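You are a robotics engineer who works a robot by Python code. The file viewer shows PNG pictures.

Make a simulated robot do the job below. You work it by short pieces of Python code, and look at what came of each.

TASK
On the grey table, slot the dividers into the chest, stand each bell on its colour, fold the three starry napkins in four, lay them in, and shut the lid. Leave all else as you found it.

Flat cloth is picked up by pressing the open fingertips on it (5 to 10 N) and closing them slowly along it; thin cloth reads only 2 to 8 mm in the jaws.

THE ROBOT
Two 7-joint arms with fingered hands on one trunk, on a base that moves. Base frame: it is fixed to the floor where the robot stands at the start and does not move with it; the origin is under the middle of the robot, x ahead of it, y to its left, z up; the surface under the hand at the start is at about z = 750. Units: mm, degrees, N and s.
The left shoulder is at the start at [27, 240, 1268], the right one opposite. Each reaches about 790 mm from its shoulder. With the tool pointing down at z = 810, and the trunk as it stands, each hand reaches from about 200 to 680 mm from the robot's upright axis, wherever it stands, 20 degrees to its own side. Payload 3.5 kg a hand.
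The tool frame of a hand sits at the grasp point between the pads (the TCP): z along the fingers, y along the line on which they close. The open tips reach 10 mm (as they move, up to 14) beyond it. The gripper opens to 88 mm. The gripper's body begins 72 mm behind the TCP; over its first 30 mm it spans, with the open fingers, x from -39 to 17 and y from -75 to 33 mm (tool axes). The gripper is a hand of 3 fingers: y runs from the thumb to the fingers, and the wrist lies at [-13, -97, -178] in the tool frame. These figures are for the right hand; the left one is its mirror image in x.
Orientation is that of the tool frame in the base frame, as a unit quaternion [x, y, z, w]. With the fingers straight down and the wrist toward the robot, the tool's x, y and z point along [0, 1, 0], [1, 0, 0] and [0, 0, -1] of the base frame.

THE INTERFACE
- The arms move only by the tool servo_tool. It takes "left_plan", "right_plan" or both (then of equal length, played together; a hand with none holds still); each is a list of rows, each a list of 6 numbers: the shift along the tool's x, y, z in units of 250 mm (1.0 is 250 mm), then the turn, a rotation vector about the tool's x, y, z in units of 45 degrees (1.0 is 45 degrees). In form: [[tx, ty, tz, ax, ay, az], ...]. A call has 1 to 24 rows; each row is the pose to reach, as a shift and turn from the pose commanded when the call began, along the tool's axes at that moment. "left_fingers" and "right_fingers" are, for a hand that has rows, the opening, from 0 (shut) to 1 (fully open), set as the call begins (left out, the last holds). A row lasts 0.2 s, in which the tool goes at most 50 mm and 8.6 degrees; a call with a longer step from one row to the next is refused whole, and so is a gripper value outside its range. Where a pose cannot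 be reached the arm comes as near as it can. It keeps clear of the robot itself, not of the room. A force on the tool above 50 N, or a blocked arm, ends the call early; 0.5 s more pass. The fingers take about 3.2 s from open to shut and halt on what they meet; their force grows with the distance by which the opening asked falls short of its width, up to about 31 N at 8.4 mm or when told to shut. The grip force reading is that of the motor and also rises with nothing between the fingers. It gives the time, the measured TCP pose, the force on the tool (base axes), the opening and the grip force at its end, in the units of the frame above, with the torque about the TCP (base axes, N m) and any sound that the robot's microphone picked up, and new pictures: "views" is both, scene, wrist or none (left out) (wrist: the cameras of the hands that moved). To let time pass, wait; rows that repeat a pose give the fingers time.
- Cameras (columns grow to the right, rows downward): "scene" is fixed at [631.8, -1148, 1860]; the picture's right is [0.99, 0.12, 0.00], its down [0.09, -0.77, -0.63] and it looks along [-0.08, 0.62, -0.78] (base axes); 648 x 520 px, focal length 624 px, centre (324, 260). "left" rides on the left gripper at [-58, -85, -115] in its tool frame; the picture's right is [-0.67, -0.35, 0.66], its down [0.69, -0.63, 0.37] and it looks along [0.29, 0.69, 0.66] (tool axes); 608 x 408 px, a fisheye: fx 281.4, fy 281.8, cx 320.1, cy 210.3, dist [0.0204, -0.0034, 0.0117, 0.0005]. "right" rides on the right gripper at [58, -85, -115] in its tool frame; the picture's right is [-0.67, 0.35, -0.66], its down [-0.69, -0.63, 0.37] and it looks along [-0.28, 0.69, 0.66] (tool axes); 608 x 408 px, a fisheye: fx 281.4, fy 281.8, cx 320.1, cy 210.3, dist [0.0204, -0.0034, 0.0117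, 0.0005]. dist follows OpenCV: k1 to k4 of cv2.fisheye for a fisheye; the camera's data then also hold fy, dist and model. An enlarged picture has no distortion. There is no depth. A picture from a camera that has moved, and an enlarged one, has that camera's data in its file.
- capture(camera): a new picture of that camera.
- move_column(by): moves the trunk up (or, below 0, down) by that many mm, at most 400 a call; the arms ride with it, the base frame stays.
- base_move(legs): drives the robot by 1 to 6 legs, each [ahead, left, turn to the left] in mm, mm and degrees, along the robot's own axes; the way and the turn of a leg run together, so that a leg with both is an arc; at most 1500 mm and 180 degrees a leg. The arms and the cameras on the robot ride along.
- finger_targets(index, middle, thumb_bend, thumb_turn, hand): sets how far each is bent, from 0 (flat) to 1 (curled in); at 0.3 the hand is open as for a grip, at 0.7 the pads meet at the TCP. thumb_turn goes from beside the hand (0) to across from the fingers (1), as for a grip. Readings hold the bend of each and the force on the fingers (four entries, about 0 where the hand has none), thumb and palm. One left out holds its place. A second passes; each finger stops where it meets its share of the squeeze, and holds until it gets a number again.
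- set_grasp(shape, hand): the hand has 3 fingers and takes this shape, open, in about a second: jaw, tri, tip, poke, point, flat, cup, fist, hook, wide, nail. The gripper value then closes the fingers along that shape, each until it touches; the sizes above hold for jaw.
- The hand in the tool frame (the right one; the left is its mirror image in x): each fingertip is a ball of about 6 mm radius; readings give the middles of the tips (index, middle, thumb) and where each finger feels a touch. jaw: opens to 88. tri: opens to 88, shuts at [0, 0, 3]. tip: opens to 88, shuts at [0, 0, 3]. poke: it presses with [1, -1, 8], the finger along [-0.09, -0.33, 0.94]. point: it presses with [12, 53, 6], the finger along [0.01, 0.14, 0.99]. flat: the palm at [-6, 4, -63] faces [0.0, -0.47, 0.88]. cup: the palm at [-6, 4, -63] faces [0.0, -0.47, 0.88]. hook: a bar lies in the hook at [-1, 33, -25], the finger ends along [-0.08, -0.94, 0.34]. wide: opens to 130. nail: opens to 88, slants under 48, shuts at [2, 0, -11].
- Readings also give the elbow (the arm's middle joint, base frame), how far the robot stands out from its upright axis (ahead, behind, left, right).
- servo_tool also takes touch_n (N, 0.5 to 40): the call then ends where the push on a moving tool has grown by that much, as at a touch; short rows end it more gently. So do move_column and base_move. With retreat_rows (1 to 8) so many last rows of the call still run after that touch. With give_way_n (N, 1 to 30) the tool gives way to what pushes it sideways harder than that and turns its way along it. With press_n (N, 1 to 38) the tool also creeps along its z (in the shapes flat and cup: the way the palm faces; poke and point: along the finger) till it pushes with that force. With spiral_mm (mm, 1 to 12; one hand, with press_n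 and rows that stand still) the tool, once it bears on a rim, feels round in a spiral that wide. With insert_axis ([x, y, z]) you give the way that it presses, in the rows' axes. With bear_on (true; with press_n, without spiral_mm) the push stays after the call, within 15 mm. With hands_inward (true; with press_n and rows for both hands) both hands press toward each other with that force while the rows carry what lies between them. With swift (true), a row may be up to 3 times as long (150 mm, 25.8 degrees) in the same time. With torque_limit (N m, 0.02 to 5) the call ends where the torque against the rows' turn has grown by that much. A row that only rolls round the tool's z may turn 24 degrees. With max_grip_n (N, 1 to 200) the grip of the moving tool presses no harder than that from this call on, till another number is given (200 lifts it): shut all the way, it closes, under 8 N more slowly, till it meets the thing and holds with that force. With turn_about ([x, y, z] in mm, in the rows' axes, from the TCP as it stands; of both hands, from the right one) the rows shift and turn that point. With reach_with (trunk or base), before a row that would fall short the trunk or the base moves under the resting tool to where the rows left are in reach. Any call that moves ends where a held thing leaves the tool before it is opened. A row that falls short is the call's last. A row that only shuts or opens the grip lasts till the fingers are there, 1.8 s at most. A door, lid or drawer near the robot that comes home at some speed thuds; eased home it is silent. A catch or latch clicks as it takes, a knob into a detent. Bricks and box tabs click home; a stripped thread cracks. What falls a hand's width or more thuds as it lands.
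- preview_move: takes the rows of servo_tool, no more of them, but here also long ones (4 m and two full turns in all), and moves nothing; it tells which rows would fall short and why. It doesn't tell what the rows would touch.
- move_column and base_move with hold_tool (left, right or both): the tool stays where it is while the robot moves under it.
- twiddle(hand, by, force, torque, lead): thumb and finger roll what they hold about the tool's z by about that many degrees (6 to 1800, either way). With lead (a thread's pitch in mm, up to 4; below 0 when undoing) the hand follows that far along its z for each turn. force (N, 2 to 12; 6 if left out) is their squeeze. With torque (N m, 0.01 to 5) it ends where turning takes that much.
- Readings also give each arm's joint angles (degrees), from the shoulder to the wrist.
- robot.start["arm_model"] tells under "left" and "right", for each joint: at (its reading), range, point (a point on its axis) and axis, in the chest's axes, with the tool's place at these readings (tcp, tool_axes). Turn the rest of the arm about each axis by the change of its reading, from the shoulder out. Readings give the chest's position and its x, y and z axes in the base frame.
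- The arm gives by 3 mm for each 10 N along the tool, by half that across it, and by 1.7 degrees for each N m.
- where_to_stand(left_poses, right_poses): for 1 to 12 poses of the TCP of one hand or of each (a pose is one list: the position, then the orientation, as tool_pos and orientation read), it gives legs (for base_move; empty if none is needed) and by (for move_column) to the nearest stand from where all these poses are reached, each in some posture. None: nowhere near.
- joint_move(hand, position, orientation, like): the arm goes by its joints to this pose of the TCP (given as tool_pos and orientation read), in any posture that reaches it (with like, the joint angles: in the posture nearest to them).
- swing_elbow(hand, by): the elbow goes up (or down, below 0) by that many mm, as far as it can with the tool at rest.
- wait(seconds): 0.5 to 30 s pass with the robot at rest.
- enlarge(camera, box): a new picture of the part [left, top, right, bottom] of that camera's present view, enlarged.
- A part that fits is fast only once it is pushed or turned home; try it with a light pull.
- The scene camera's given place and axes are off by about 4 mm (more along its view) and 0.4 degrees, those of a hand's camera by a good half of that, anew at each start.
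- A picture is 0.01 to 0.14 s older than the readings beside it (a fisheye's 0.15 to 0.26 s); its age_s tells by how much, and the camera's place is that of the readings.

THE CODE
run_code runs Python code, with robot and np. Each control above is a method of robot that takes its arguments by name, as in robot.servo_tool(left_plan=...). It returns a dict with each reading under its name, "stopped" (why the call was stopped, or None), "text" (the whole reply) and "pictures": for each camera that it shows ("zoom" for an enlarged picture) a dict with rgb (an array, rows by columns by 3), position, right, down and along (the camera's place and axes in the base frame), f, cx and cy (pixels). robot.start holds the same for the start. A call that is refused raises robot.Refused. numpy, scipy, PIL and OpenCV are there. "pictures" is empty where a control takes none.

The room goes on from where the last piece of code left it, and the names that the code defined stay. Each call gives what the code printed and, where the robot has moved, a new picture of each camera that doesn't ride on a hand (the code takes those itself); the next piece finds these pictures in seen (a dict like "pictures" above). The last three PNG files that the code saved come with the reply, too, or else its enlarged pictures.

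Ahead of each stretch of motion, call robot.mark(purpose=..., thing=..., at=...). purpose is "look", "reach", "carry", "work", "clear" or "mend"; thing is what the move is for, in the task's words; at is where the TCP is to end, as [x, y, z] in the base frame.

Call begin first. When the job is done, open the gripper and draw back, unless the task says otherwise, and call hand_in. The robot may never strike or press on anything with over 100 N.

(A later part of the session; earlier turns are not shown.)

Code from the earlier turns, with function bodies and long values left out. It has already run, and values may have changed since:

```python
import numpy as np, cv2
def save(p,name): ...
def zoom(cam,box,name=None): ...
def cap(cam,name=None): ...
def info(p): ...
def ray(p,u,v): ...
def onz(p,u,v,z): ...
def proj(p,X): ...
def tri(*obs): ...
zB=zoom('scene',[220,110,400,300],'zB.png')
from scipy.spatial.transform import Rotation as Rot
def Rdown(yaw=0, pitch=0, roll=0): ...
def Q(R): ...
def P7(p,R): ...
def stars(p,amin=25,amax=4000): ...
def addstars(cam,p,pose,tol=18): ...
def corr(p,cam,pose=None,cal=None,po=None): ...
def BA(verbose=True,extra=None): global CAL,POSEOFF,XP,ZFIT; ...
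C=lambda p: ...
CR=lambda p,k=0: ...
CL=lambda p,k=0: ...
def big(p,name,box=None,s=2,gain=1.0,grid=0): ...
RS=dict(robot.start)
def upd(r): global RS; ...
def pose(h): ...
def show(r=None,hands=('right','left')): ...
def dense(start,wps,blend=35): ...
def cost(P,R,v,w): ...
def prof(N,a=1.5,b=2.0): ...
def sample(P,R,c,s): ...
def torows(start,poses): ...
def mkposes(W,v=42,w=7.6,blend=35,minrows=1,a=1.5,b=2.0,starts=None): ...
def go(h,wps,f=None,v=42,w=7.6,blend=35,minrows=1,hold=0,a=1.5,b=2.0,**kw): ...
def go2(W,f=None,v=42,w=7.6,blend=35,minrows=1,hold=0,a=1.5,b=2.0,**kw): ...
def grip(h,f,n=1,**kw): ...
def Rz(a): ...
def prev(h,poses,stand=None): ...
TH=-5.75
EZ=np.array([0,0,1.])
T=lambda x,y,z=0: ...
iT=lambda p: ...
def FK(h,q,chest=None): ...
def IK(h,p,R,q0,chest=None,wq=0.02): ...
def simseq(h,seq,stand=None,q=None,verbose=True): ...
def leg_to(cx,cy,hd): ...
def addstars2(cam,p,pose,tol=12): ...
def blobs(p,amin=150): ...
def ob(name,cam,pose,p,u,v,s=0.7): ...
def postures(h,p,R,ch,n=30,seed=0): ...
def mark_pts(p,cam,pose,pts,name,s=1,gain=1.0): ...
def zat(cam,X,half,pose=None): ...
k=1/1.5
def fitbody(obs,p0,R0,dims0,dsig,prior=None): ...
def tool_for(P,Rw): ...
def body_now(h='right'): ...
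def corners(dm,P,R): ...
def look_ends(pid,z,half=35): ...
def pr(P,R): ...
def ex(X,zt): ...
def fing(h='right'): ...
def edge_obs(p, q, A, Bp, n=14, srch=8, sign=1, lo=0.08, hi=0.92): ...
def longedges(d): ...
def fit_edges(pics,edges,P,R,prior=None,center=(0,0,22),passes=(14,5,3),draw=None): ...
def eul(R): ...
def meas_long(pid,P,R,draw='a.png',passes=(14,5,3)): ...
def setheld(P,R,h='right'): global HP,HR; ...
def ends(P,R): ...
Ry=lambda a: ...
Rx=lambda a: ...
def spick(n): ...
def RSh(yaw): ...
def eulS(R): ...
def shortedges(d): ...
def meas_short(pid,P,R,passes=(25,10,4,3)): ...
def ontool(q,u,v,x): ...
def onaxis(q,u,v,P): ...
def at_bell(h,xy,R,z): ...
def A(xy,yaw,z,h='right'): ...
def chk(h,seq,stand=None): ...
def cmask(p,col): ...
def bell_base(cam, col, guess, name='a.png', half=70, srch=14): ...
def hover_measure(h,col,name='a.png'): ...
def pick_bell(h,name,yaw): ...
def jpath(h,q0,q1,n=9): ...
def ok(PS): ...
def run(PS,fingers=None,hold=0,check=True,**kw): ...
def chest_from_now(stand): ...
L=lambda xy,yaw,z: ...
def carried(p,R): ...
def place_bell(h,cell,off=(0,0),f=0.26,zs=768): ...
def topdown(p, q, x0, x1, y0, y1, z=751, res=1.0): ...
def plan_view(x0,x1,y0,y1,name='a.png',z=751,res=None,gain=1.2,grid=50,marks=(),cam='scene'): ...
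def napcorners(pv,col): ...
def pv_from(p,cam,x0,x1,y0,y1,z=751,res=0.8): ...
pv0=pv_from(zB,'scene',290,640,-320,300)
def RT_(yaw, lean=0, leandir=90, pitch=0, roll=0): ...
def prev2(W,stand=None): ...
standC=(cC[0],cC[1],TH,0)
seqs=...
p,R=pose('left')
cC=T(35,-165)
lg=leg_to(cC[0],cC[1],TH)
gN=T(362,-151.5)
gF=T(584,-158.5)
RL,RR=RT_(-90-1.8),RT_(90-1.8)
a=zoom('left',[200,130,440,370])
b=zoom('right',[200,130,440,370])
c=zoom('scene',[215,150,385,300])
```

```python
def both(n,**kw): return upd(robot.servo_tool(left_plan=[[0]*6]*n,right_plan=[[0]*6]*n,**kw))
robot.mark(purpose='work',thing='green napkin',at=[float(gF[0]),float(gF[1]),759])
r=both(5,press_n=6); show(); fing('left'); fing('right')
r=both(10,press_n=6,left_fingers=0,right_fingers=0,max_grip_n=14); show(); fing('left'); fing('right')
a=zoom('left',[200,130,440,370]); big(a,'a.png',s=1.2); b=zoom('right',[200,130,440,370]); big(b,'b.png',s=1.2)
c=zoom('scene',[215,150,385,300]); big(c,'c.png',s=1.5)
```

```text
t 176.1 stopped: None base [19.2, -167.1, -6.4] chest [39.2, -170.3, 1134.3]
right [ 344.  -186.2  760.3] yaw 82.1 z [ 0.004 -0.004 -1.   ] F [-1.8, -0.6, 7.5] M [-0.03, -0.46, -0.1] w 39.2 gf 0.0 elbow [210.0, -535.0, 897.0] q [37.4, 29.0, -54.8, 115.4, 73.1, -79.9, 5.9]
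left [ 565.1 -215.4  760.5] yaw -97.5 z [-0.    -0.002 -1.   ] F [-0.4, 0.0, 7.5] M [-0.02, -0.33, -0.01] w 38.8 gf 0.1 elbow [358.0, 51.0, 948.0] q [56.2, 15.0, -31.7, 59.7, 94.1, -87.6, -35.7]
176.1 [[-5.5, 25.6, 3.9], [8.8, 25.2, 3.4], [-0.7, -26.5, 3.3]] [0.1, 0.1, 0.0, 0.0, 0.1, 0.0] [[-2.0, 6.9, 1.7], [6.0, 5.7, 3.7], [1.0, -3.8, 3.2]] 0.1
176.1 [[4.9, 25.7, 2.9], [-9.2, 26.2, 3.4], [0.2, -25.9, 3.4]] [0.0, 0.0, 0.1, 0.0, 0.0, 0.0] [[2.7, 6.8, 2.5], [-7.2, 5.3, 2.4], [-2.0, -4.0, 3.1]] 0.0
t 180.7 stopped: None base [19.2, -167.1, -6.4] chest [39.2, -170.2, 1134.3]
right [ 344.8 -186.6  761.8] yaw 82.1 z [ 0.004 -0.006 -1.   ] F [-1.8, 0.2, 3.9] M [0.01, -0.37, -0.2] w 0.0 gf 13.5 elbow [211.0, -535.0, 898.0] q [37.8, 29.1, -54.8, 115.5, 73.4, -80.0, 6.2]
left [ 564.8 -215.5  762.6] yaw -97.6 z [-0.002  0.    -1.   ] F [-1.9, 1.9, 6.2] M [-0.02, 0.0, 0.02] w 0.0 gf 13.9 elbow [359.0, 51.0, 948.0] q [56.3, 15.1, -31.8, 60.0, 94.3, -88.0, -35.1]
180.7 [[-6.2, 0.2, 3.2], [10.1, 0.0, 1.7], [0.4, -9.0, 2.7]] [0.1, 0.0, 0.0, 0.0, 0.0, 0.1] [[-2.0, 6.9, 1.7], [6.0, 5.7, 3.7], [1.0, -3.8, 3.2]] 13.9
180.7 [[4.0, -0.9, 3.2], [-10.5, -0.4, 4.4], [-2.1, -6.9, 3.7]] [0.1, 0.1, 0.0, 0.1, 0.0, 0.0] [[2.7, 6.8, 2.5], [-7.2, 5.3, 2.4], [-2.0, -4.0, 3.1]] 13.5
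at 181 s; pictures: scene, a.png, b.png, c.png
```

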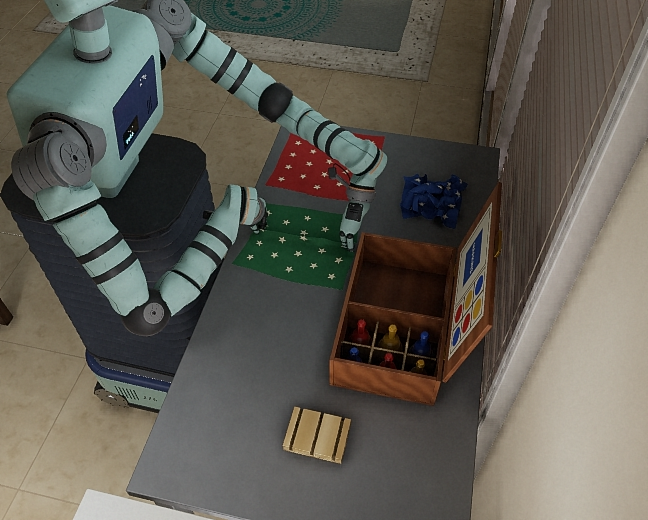

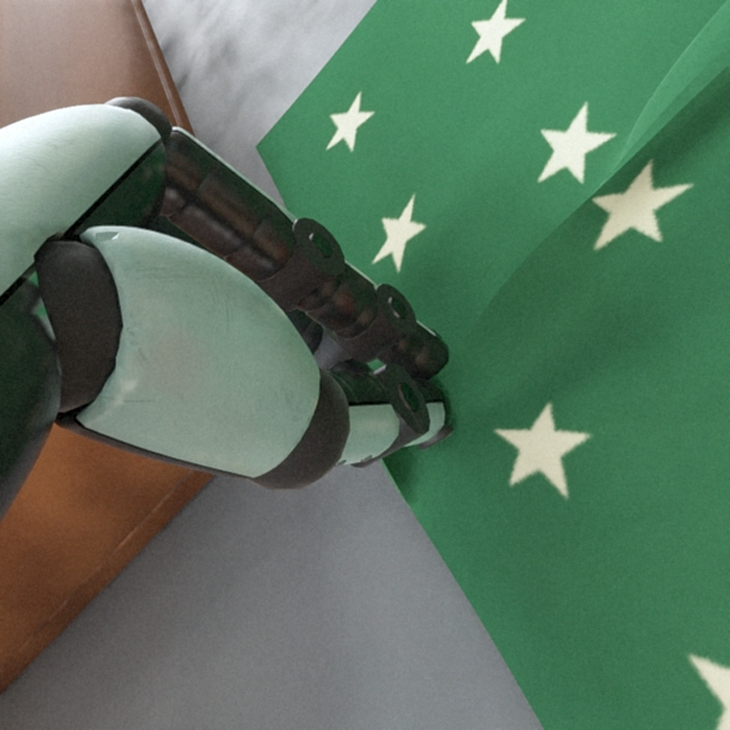

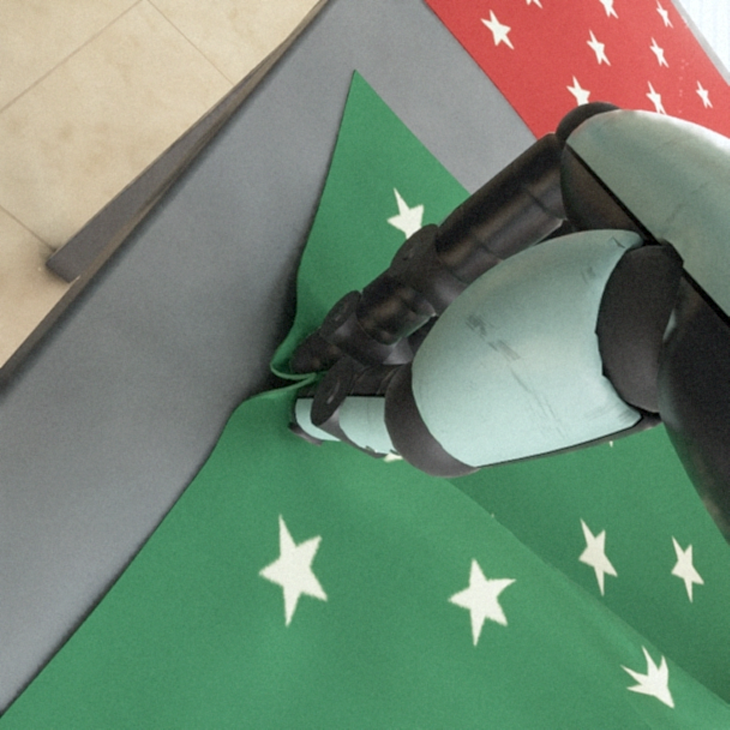

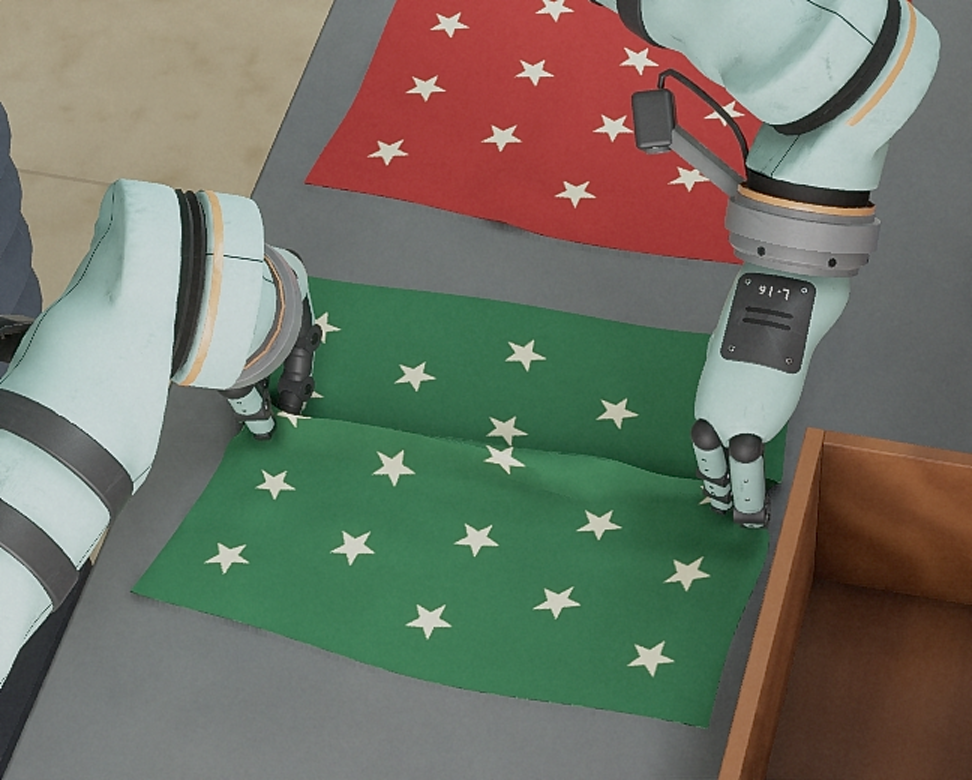

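```python
robot.mark(purpose='work',thing='green napkin',at=[float(x) for x in T(578,-305,888)])
RL0,RR0=RT_(-90),RT_(90)
r=go2({'left':[(gF+[0,0,800],RL,25),(T(580,-215,880),RL0,35),(T(578,-305,888),RL0)],'right':[(gN+[0,0,800],RR,25),(T(357,-212,880),RR0,35),(T(354.5,-305,888),RR0)]},v=26,hold=3); show(); fing('left'); fing('right')
a=cap('left'); big(a,'a.png',s=1.5); b=cap('right'); big(b,'b.png',s=1.5)
c=zoom('scene',[215,170,385,320]); big(c,'c.png',s=1.5)
```

```text
t 184.4 stopped: None base [19.1, -167.1, -6.4] chest [40.6, -171.9, 1133.9]
right [ 322.8 -339.7  885.4] yaw 84.7 z [-0.002  0.004 -1.   ] F [-2.2, 0.8, -0.9] M [0.11, -0.23, -0.36] w 0.0 gf 13.9 elbow [166.0, -669.0, 1008.0] q [35.7, 62.2, -32.6, 136.6, 108.1, -82.1, -0.6]
left [ 544.5 -360.8  886.2] yaw -95.8 z [ 0.006 -0.006 -1.   ] F [-0.5, 0.9, 1.0] M [-0.12, -0.18, 0.11] w 0.0 gf 14.5 elbow [384.0, -42.0, 1022.0] q [75.3, 3.3, -35.7, 54.6, 92.9, -88.4, -15.6]
184.4 [[-6.2, 0.2, 3.2], [9.9, 0.0, 3.1], [0.5, -5.9, 3.4]] [0.0, 0.1, 0.0, 0.1, 0.0, 0.0] [[-2.0, 6.9, 1.7], [6.0, 5.7, 3.7], [1.0, -3.8, 3.2]] 14.5
184.4 [[4.0, -0.9, 3.2], [-10.5, -0.4, 4.4], [-2.1, -6.9, 3.7]] [0.0, 0.1, 0.1, 0.0, 0.0, 0.1] [[2.7, 6.8, 2.5], [-7.2, 5.3, 2.4], [-2.0, -4.0, 3.1]] 13.9
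at 185 s; pictures: scene, a.png, b.png, c.png
```

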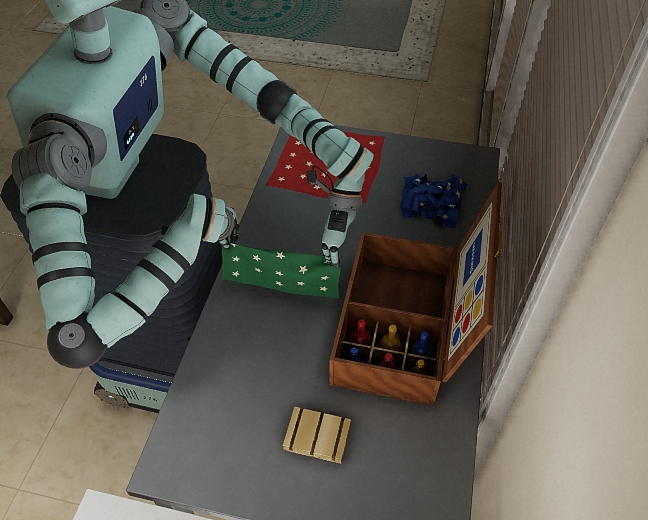

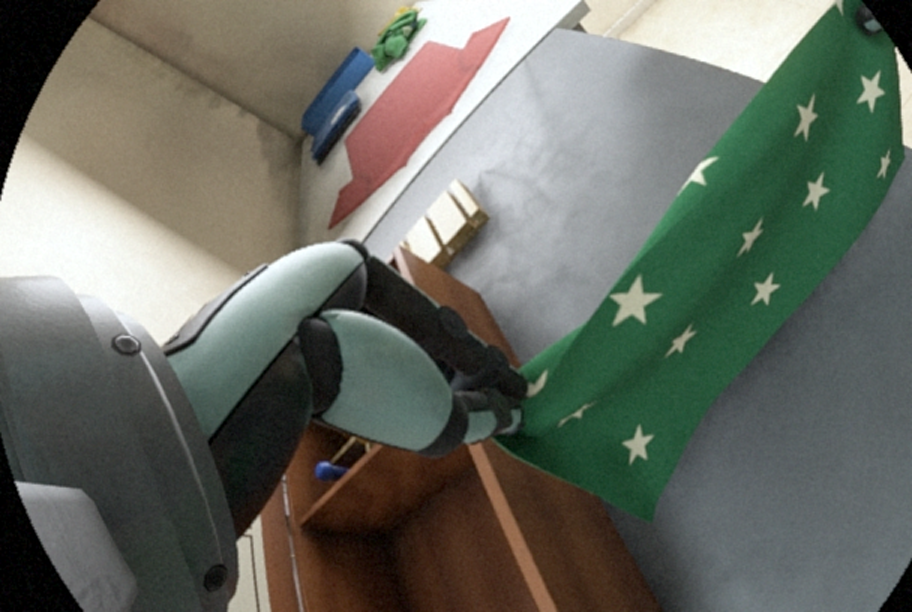

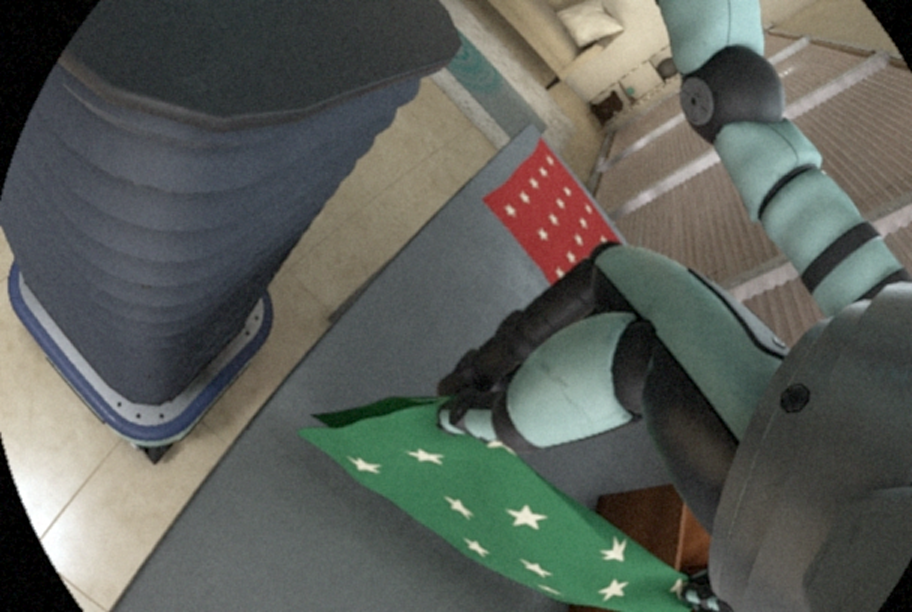

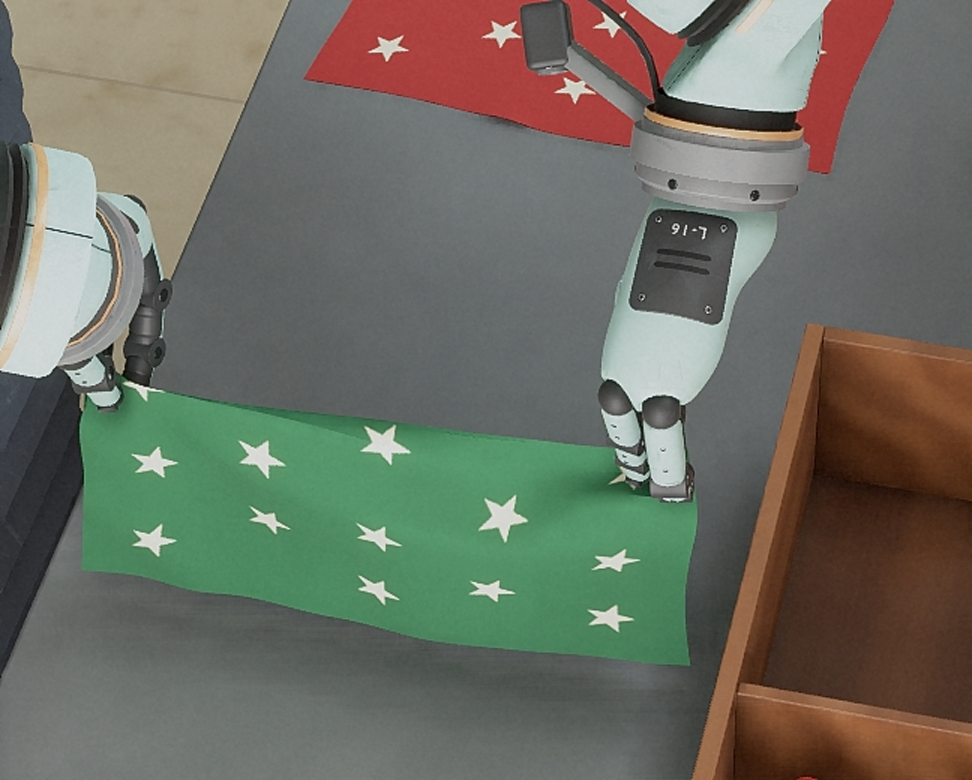

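```python
def lay_y(xl,xr,y0,z0,y1,z1=767,lean=20,v=16):
    sg=np.sign(y1-y0); ld=90*sg
    W={h:[(T(x,y0+sg*14,z0-18),RT_(yw,3,ld),10),(T(x,y1-sg*14,z1+5),RT_(yw,lean,ld),10),(T(x,y1,z1),RT_(yw,lean,ld))] for h,x,yw in (('left',xl,-90),('right',xr,90))}
    return go2(W,v=v,hold=1)
r=lay_y(578,354.5,-305,886,-160); show()
a=cap('left'); big(a,'a.png',s=1.5); b=cap('right'); big(b,'b.png',s=1.5)
c=zoom('scene',[215,170,385,320]); big(c,'c.png',s=1.5)
```

```text
t 188.6 stopped: None base [19.2, -167.1, -6.4] chest [40.8, -170.2, 1133.9]
right [ 337.2 -195.1  766.8] yaw 84.1 z [-0.035 -0.339 -0.94 ] F [-0.4, 1.1, 1.8] M [-0.02, -0.3, -0.27] w 0.0 gf 13.8 elbow [275.0, -503.0, 935.0] q [52.3, 25.1, -65.2, 112.9, 82.0, -100.6, 27.5]
left [ 558.8 -217.1  767.9] yaw -95.3 z [-0.037 -0.337 -0.941] F [-1.4, 0.3, 0.7] M [0.05, -0.26, 0.21] w 0.0 gf 14.0 elbow [332.0, 71.0, 919.0] q [48.1, 15.4, -22.3, 61.8, 105.6, -82.9, -49.0]
at 189 s; pictures: scene, a.png, b.png, c.png
```

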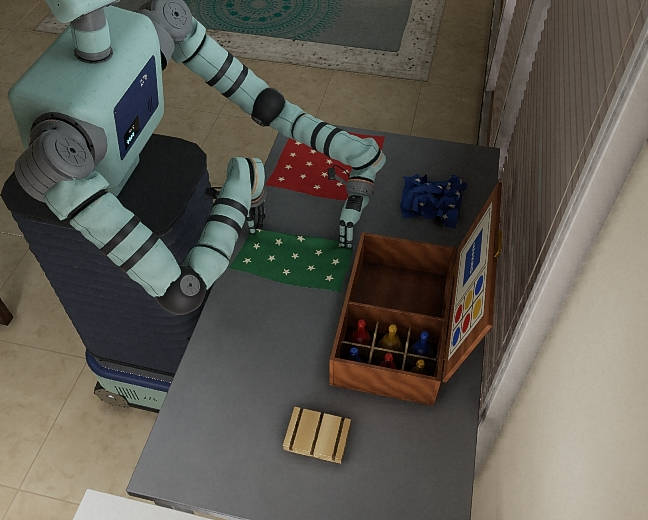

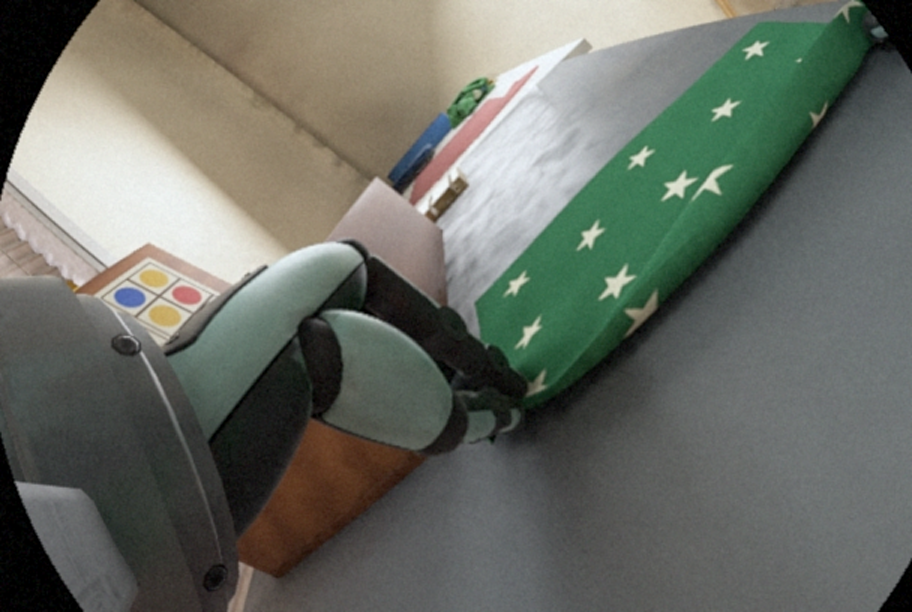

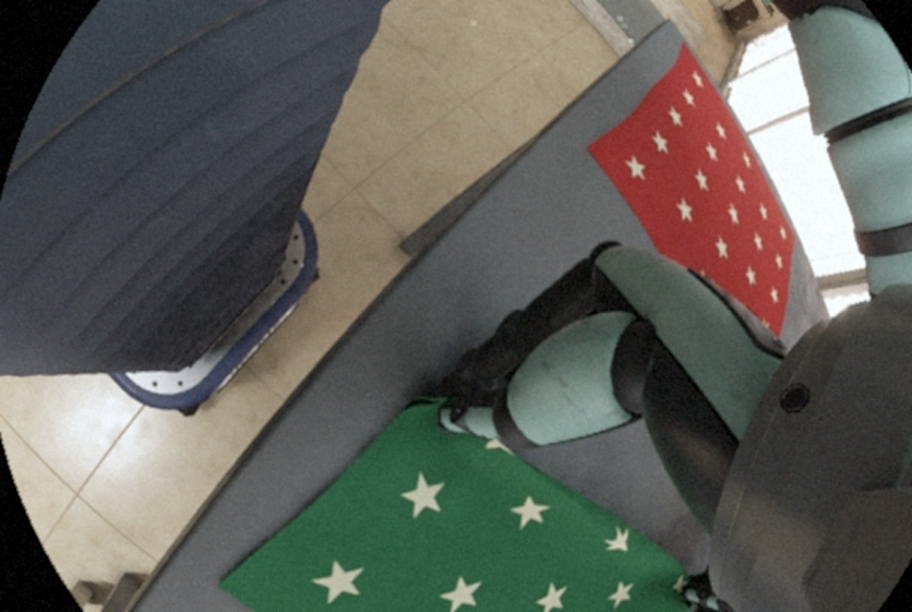

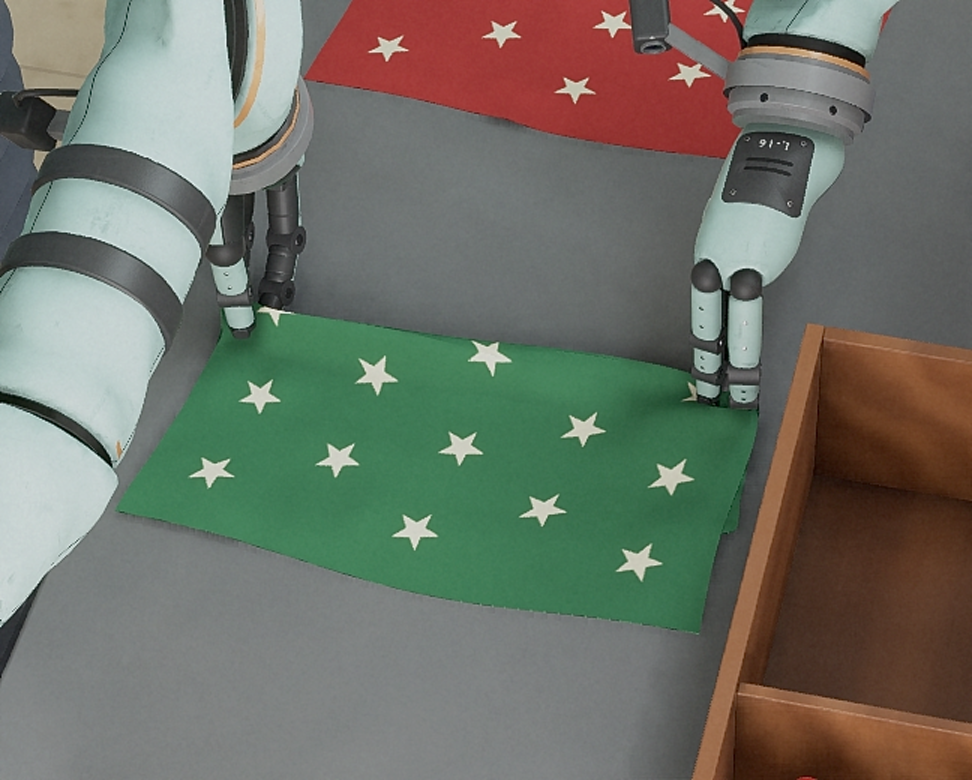

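```python
a=zoom('scene',[325,235,365,295]); big(a,'a.png',s=1.5,gain=1.5)
b=zat('left',T(590,-235,753),45); big(b,'b.png',s=1.3,gain=1.5)
c=zat('right',T(340,-225,753),90); big(c,'c.png',s=1.3,gain=1.3)
```

```text
at 189 s; pictures: a.png, b.png, c.png
```

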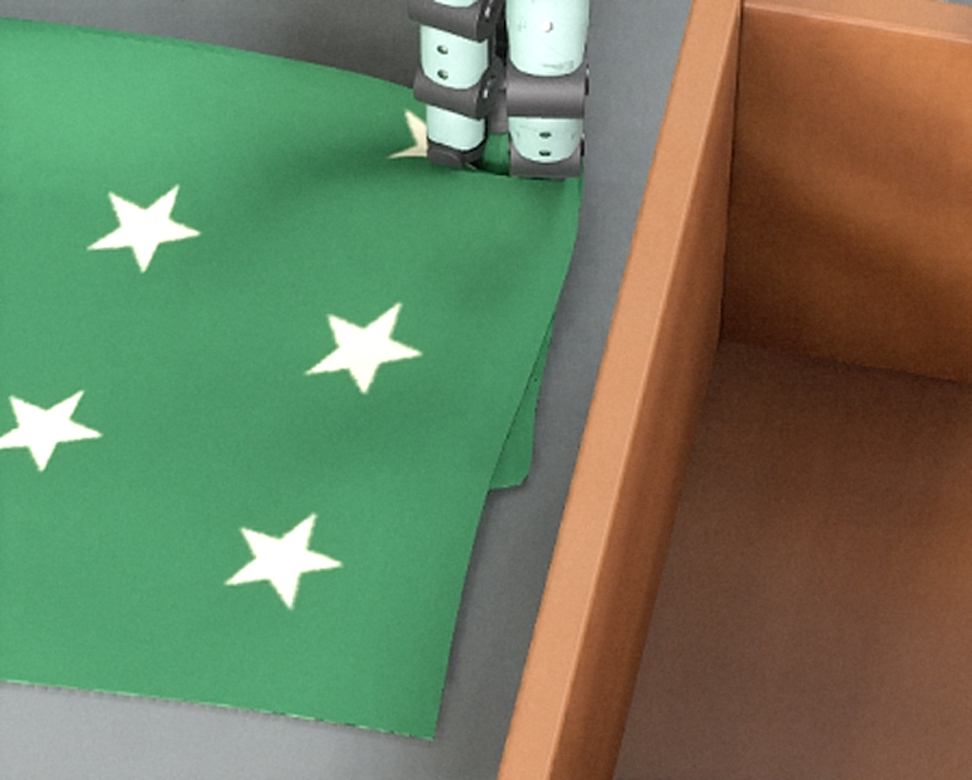

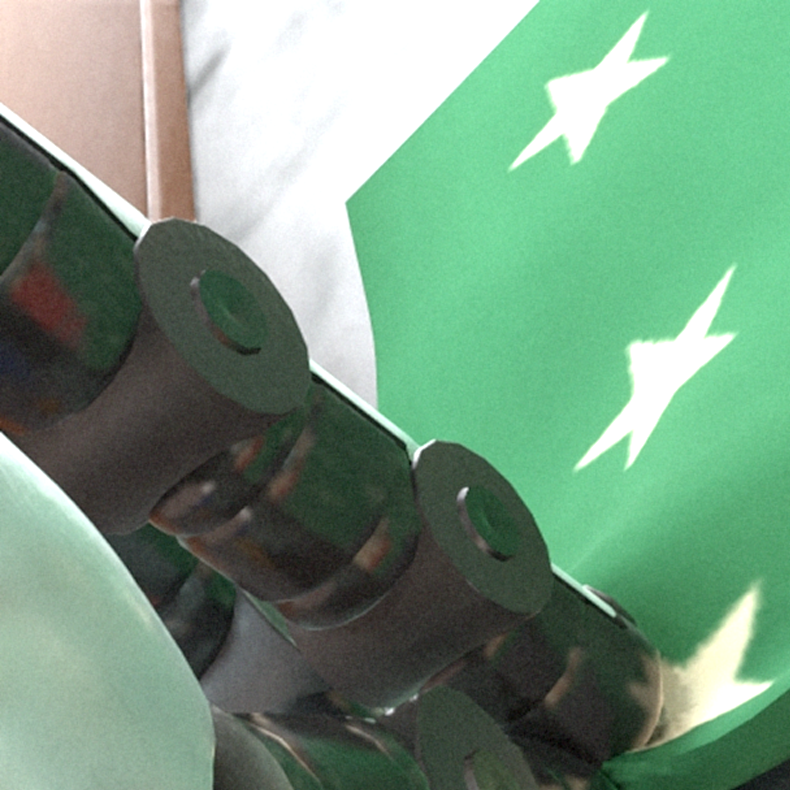

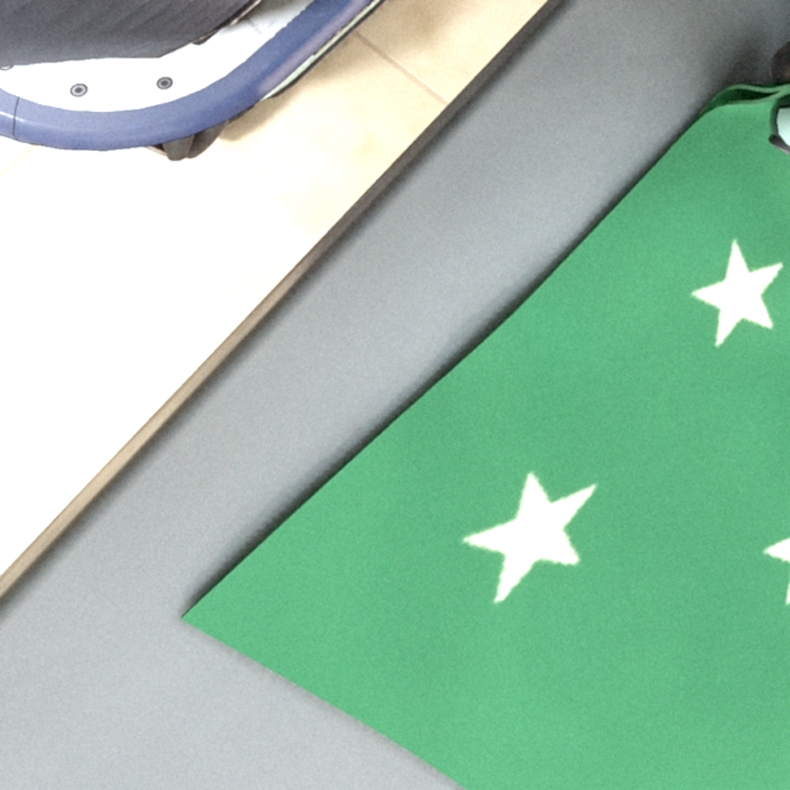

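```python
def camat(h,p,R):
    q=dict(cap(h)); p1,R1=pose(h); M=R@R1.T
    q.update(position=p+M@(q['position']-p1),right=M@q['right'],down=M@q['down'],along=M@q['along']); return corr(q,h)
def Rfrom(yaw,zz):
    zz=np.array(zz,float); zz/=np.linalg.norm(zz); yy=Rz(yaw)[:,0]; yy=yy-zz*(yy@zz); yy/=np.linalg.norm(yy); return np.array([np.cross(yy,zz),yy,zz]).T
qr=camat('right',np.array([322.8,-339.7,885.4]),Rfrom(84.7,[-.002,.004,-1])); ql=camat('left',np.array([544.5,-360.8,886.2]),Rfrom(-95.8,[.006,-.006,-1]))
sc=C(zoom('scene',[215,170,385,320]))
X,e=tri((sc,83*k,571*k),(qr,300*k,432*k)); print('right layer near corner',iT(X).round(),e)
def onx(q,u,v,x):
    o,d=ray(q,u,v); o,d=iT(o),iT(d); return (o+d*(x-o[0])/d[0]).round()
for x_ in (590,598,606): print('right layer far',onx(sc,690*k,664*k,x_))
for z_ in (752,760,770): print(z_,'right far',iT(onz(sc,690*k,664*k,z_)).round(),'left layer far',iT(onz(ql,655*k,520*k,z_)).round(),'left layer near',iT(onz(qr,311*k,416*k,z_)).round(),'mid',iT(onz(ql,715*k,400*k,z_)).round())
A_=C(a); print(iT(onz(A_,434*k,738*k,751)),iT(onz(A_,525*k,484*k,753)))
```

```text
right layer near corner [ 335. -318.  768.] [1.3, 1.3]
right layer far [ 590. -282.  728.]
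right layer far [ 598. -323.  787.]
right layer far [ 606. -364.  845.]
752 right far [ 593. -299.  752.] left layer far [ 594. -261.  752.] left layer near [ 338. -299.  752.] mid [ 525. -295.  752.]
760 right far [ 594. -305.  760.] left layer far [ 592. -260.  760.] left layer near [ 336. -302.  760.] mid [ 525. -292.  760.]
770 right far [ 596. -312.  770.] left layer far [ 589. -258.  770.] left layer near [ 335. -305.  770.] mid [ 524. -289.  770.]
[ 593.633 -281.709  751.   ] [ 598.092 -226.419  753.   ]
at 189 s; pictures: 516_zoom.png
```

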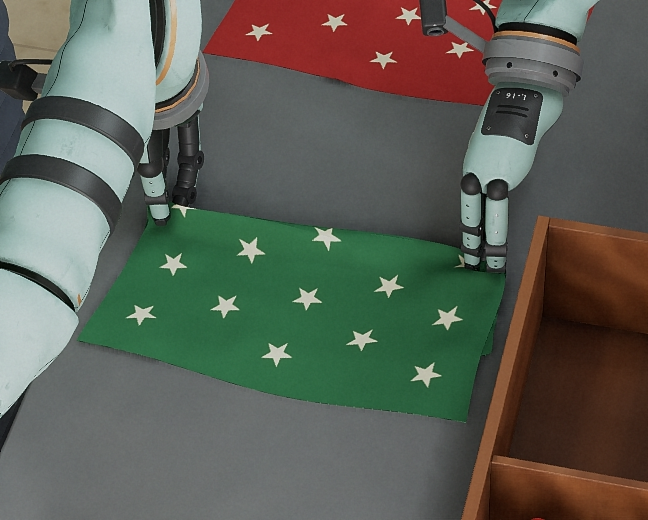

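```python
robot.mark(purpose='mend',thing='green napkin',at=[float(x) for x in T(572,-150,890)])
r=go2({'left':[(T(572,-150,890),RL0)],'right':[(T(348.5,-150,890),RR0)]},v=26,hold=3); show()
a=cap('left'); big(a,'a.png',s=1.5); b=cap('right'); big(b,'b.png',s=1.5)
c=zoom('scene',[215,140,385,290]); big(c,'c.png',s=1.5)
```

```text
t 190.7 stopped: None base [19.2, -167.1, -6.4] chest [41.1, -170.4, 1133.9]
right [ 331.8 -184.4  890.4] yaw 84.2 z [ 0.002 -0.002 -1.   ] F [-1.0, -0.4, -0.4] M [0.18, -0.12, -0.17] w 0.0 gf 14.1 elbow [278.0, -541.0, 961.0] q [53.6, 32.7, -50.2, 129.7, 91.3, -93.7, 28.0]
left [ 553.2 -206.6  889.8] yaw -95.8 z [ 0.002 -0.    -1.   ] F [0.0, 0.4, -0.5] M [-0.17, -0.18, -0.18] w 0.0 gf 14.0 elbow [385.0, 93.0, 991.0] q [62.5, 25.9, -33.7, 80.6, 106.1, -98.1, -11.2]
at 192 s; pictures: scene, a.png, b.png, c.png
```

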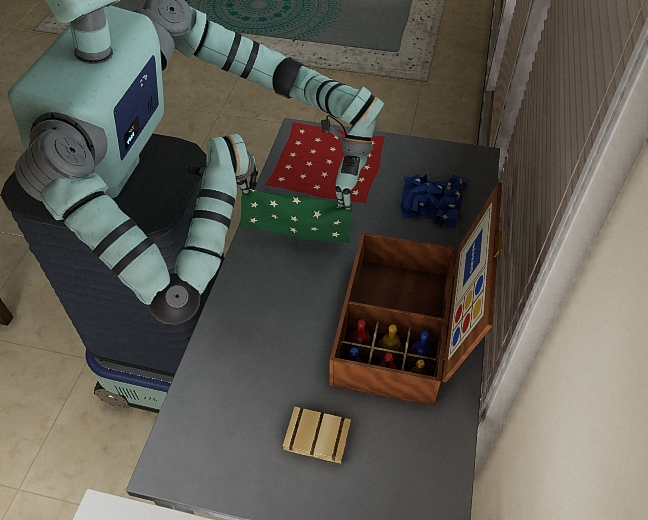

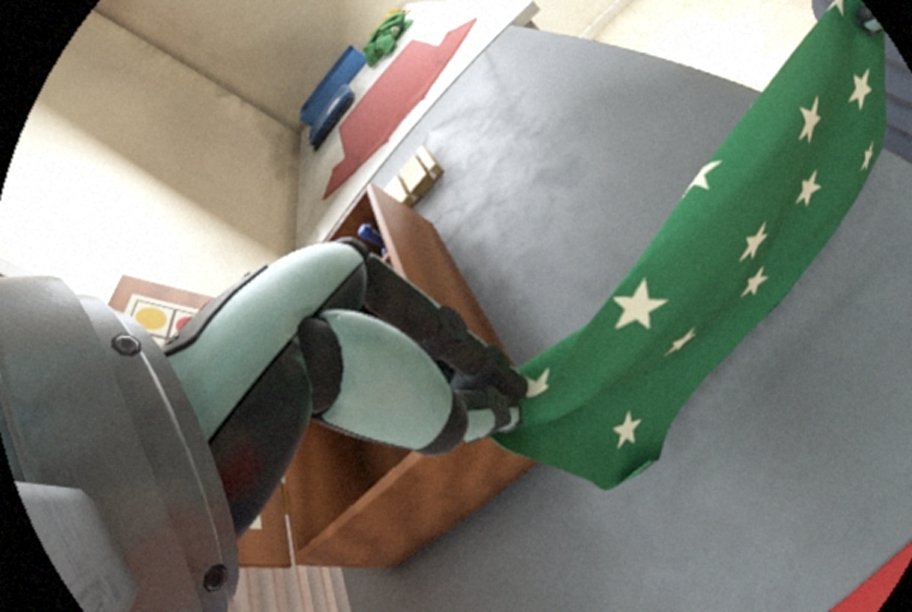

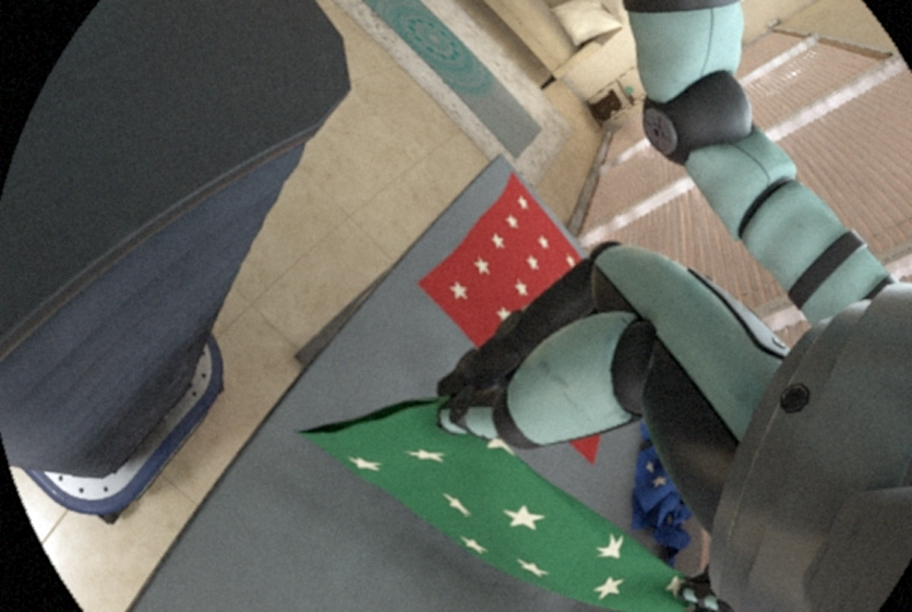

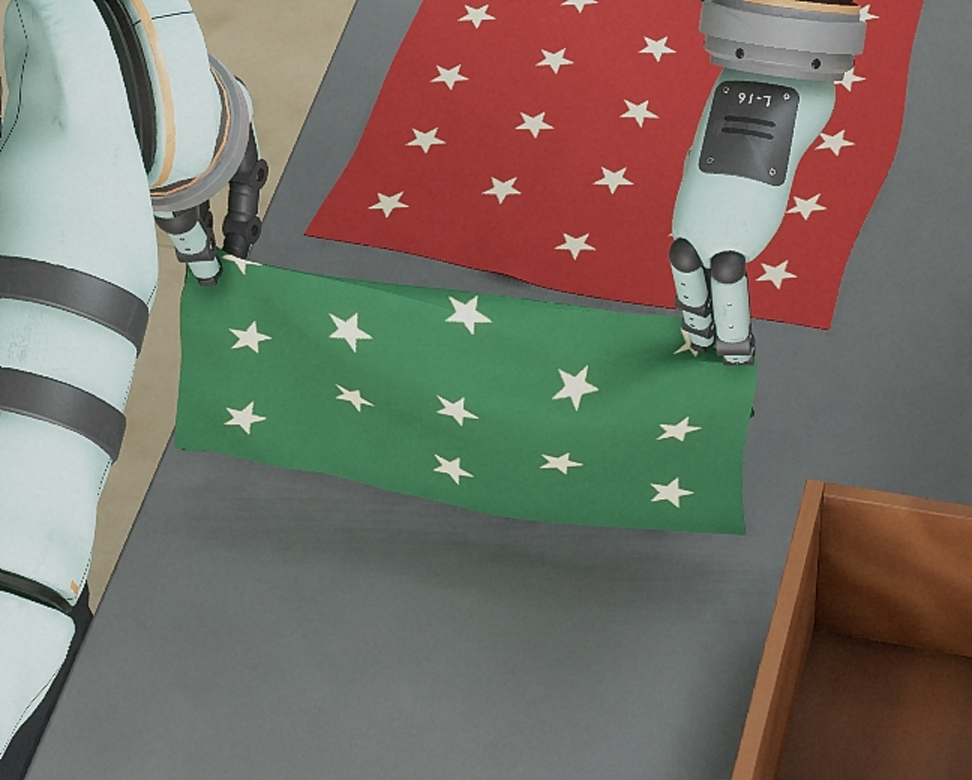

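```python
a=zoom('left',[370,260,480,345]); big(a,'a.png',s=1.5,gain=1.3)
b=zoom('scene',[330,205,365,250]); big(b,'b.png',s=1.2,gain=1.5)
print(RS['time'],info(a)['age_s'])
```

```text
190.7 0.183
at 192 s; pictures: a.png, b.png
```

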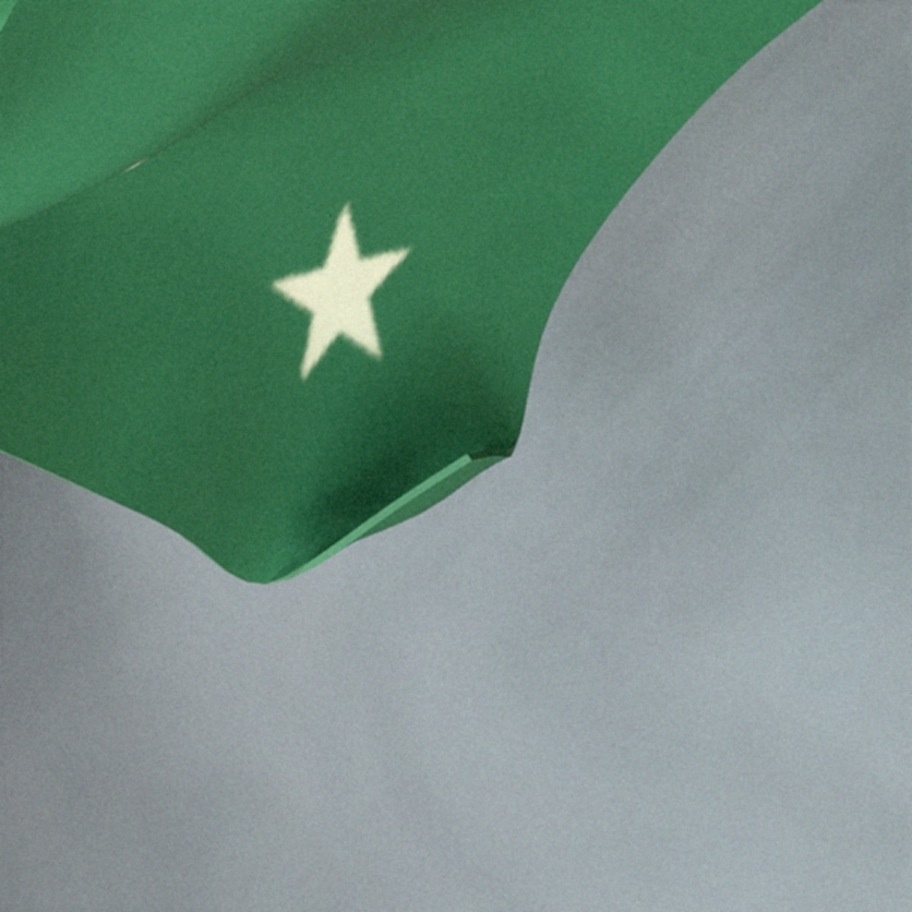

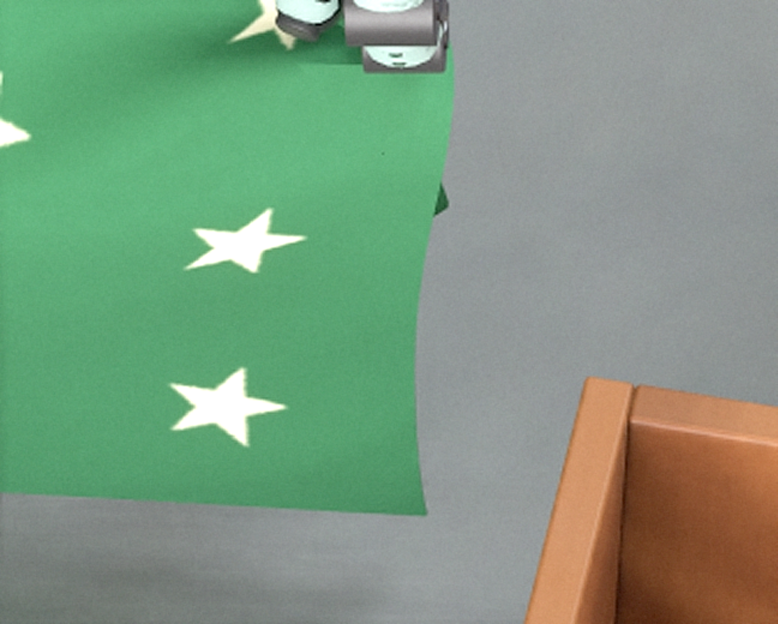

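```python
def lay_y(xl,xr,y0,z0,y1,z1=767,lean=20,v=16):
    sg=np.sign(y1-y0); ld=90*sg
    W={h:[(T(x,y0+sg*10,z0-16),RT_(yw,3,ld),8),(T(x,y0+sg*55,z0-42),RT_(yw,8,ld),15),(T(x,y1-sg*10,z1+5),RT_(yw,lean,ld),8),(T(x,y1,z1),RT_(yw,lean,ld))] for h,x,yw in (('left',xl,-90),('right',xr,90))}
    return go2(W,v=v,hold=1)
robot.mark(purpose='work',thing='green napkin',at=[float(x) for x in T(572,-305,767)])
r=lay_y(572,348.5,-150,890,-305); show()
a=cap('left'); big(a,'a.png',s=1.5); b=cap('right'); big(b,'b.png',s=1.5)
c=zoom('scene',[215,190,385,340]); big(c,'c.png',s=1.5)
```

```text
Traceback (most recent call last):
  File "code97", line 5, in lay_y
    return go2(W,v=v,hold=1)
  File "code12", line 62, in go2
    return run(mkposes(W,v,w,blend,minrows,a,b),f,hold,**kw)
  File "code72", line 8, in run
    if check: ok(PS)
              ~~^^^^
  File "code72", line 5, in ok
    if 'every row is in reach' not in t: raise RuntimeError(t)
                                         ^^^^^^^^^^^^^^^^^^^^^
RuntimeError: left hand would fall short: row 13, 14, 15 (row 13: the arm is stretched; short by 5.0 mm and 1.0 degrees; the last pose is in reach with the trunk moved by -100.0 mm; with reach_with the robot looks for a place from which the rows are in reach)
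left fingertips at the last pose, as now bent (base frame): [[533.0, -360.0, 764.0], [548.0, -361.0, 764.0], [540.0, -355.0, 767.0]]
right fingertips at the last pose, as now bent (base frame): [[312.0, -336.0, 764.0], [327.0, -336.0, 763.0], [318.0, -343.0, 761.0]]
at 192 s; pictures: scene
```

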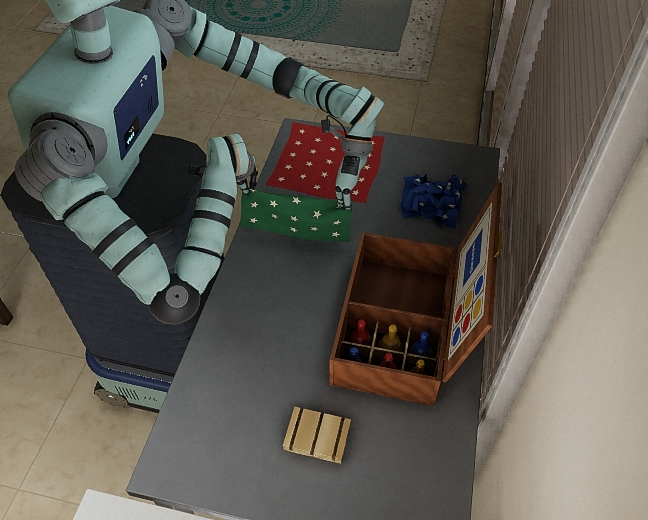

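```python
def tilt(R,deg,dirdeg):
    d=T(np.cos(np.radians(dirdeg)),np.sin(np.radians(dirdeg))); return Rot.from_rotvec(np.cross(EZ,d)*np.radians(deg)).as_matrix()@R
def lay_y(xl,xr,y0,z0,y1,z1=767,lean=20,v=16,back=0):
    sg=np.sign(y1-y0); ld=90*sg
    W={h:[(T(x,y0+sg*10,z0-16),RT_(yw,3,ld),8),(T(x,y0+sg*55,z0-42),RT_(yw,lean*.4,ld),15),(T(x,y1-sg*10,z1+5),tilt(RT_(yw,lean,ld),bk,180),8),(T(x,y1,z1),tilt(RT_(yw,lean,ld),bk,180))] for h,x,yw,bk in (('left',xl,-90,back),('right',xr,90,0))}
    return go2(W,v=v,hold=1)
robot.mark(purpose='work',thing='green napkin',at=[float(x) for x in T(572,-298,767)])
r=lay_y(572,348.5,-150,890,-298,lean=15,back=6); show()
a=cap('left'); big(a,'a.png',s=1.5); b=cap('right'); big(b,'b.png',s=1.5)
c=zoom('scene',[215,190,385,340]); big(c,'c.png',s=1.5)
```

```text
t 195.8 stopped: None base [19.1, -167.1, -6.4] chest [39.7, -171.8, 1134.5]
right [ 316.9 -331.7  767.2] yaw 84.3 z [ 0.025  0.257 -0.966] F [-1.2, -1.5, 2.8] M [0.31, -0.26, -0.28] w 0.0 gf 13.9 elbow [77.0, -633.0, 923.0] q [12.1, 49.3, -29.3, 120.7, 103.2, -69.1, -37.9]
left [ 539.7 -353.   766.8] yaw -94.4 z [ 0.128  0.246 -0.961] F [-1.0, -1.0, 0.7] M [0.15, -0.03, 0.06] w 0.0 gf 14.2 elbow [362.0, -78.0, 1013.0] q [75.5, -3.6, -52.2, 38.2, 82.2, -74.9, -21.8]
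at 196 s; pictures: scene, a.png, b.png, c.png
```

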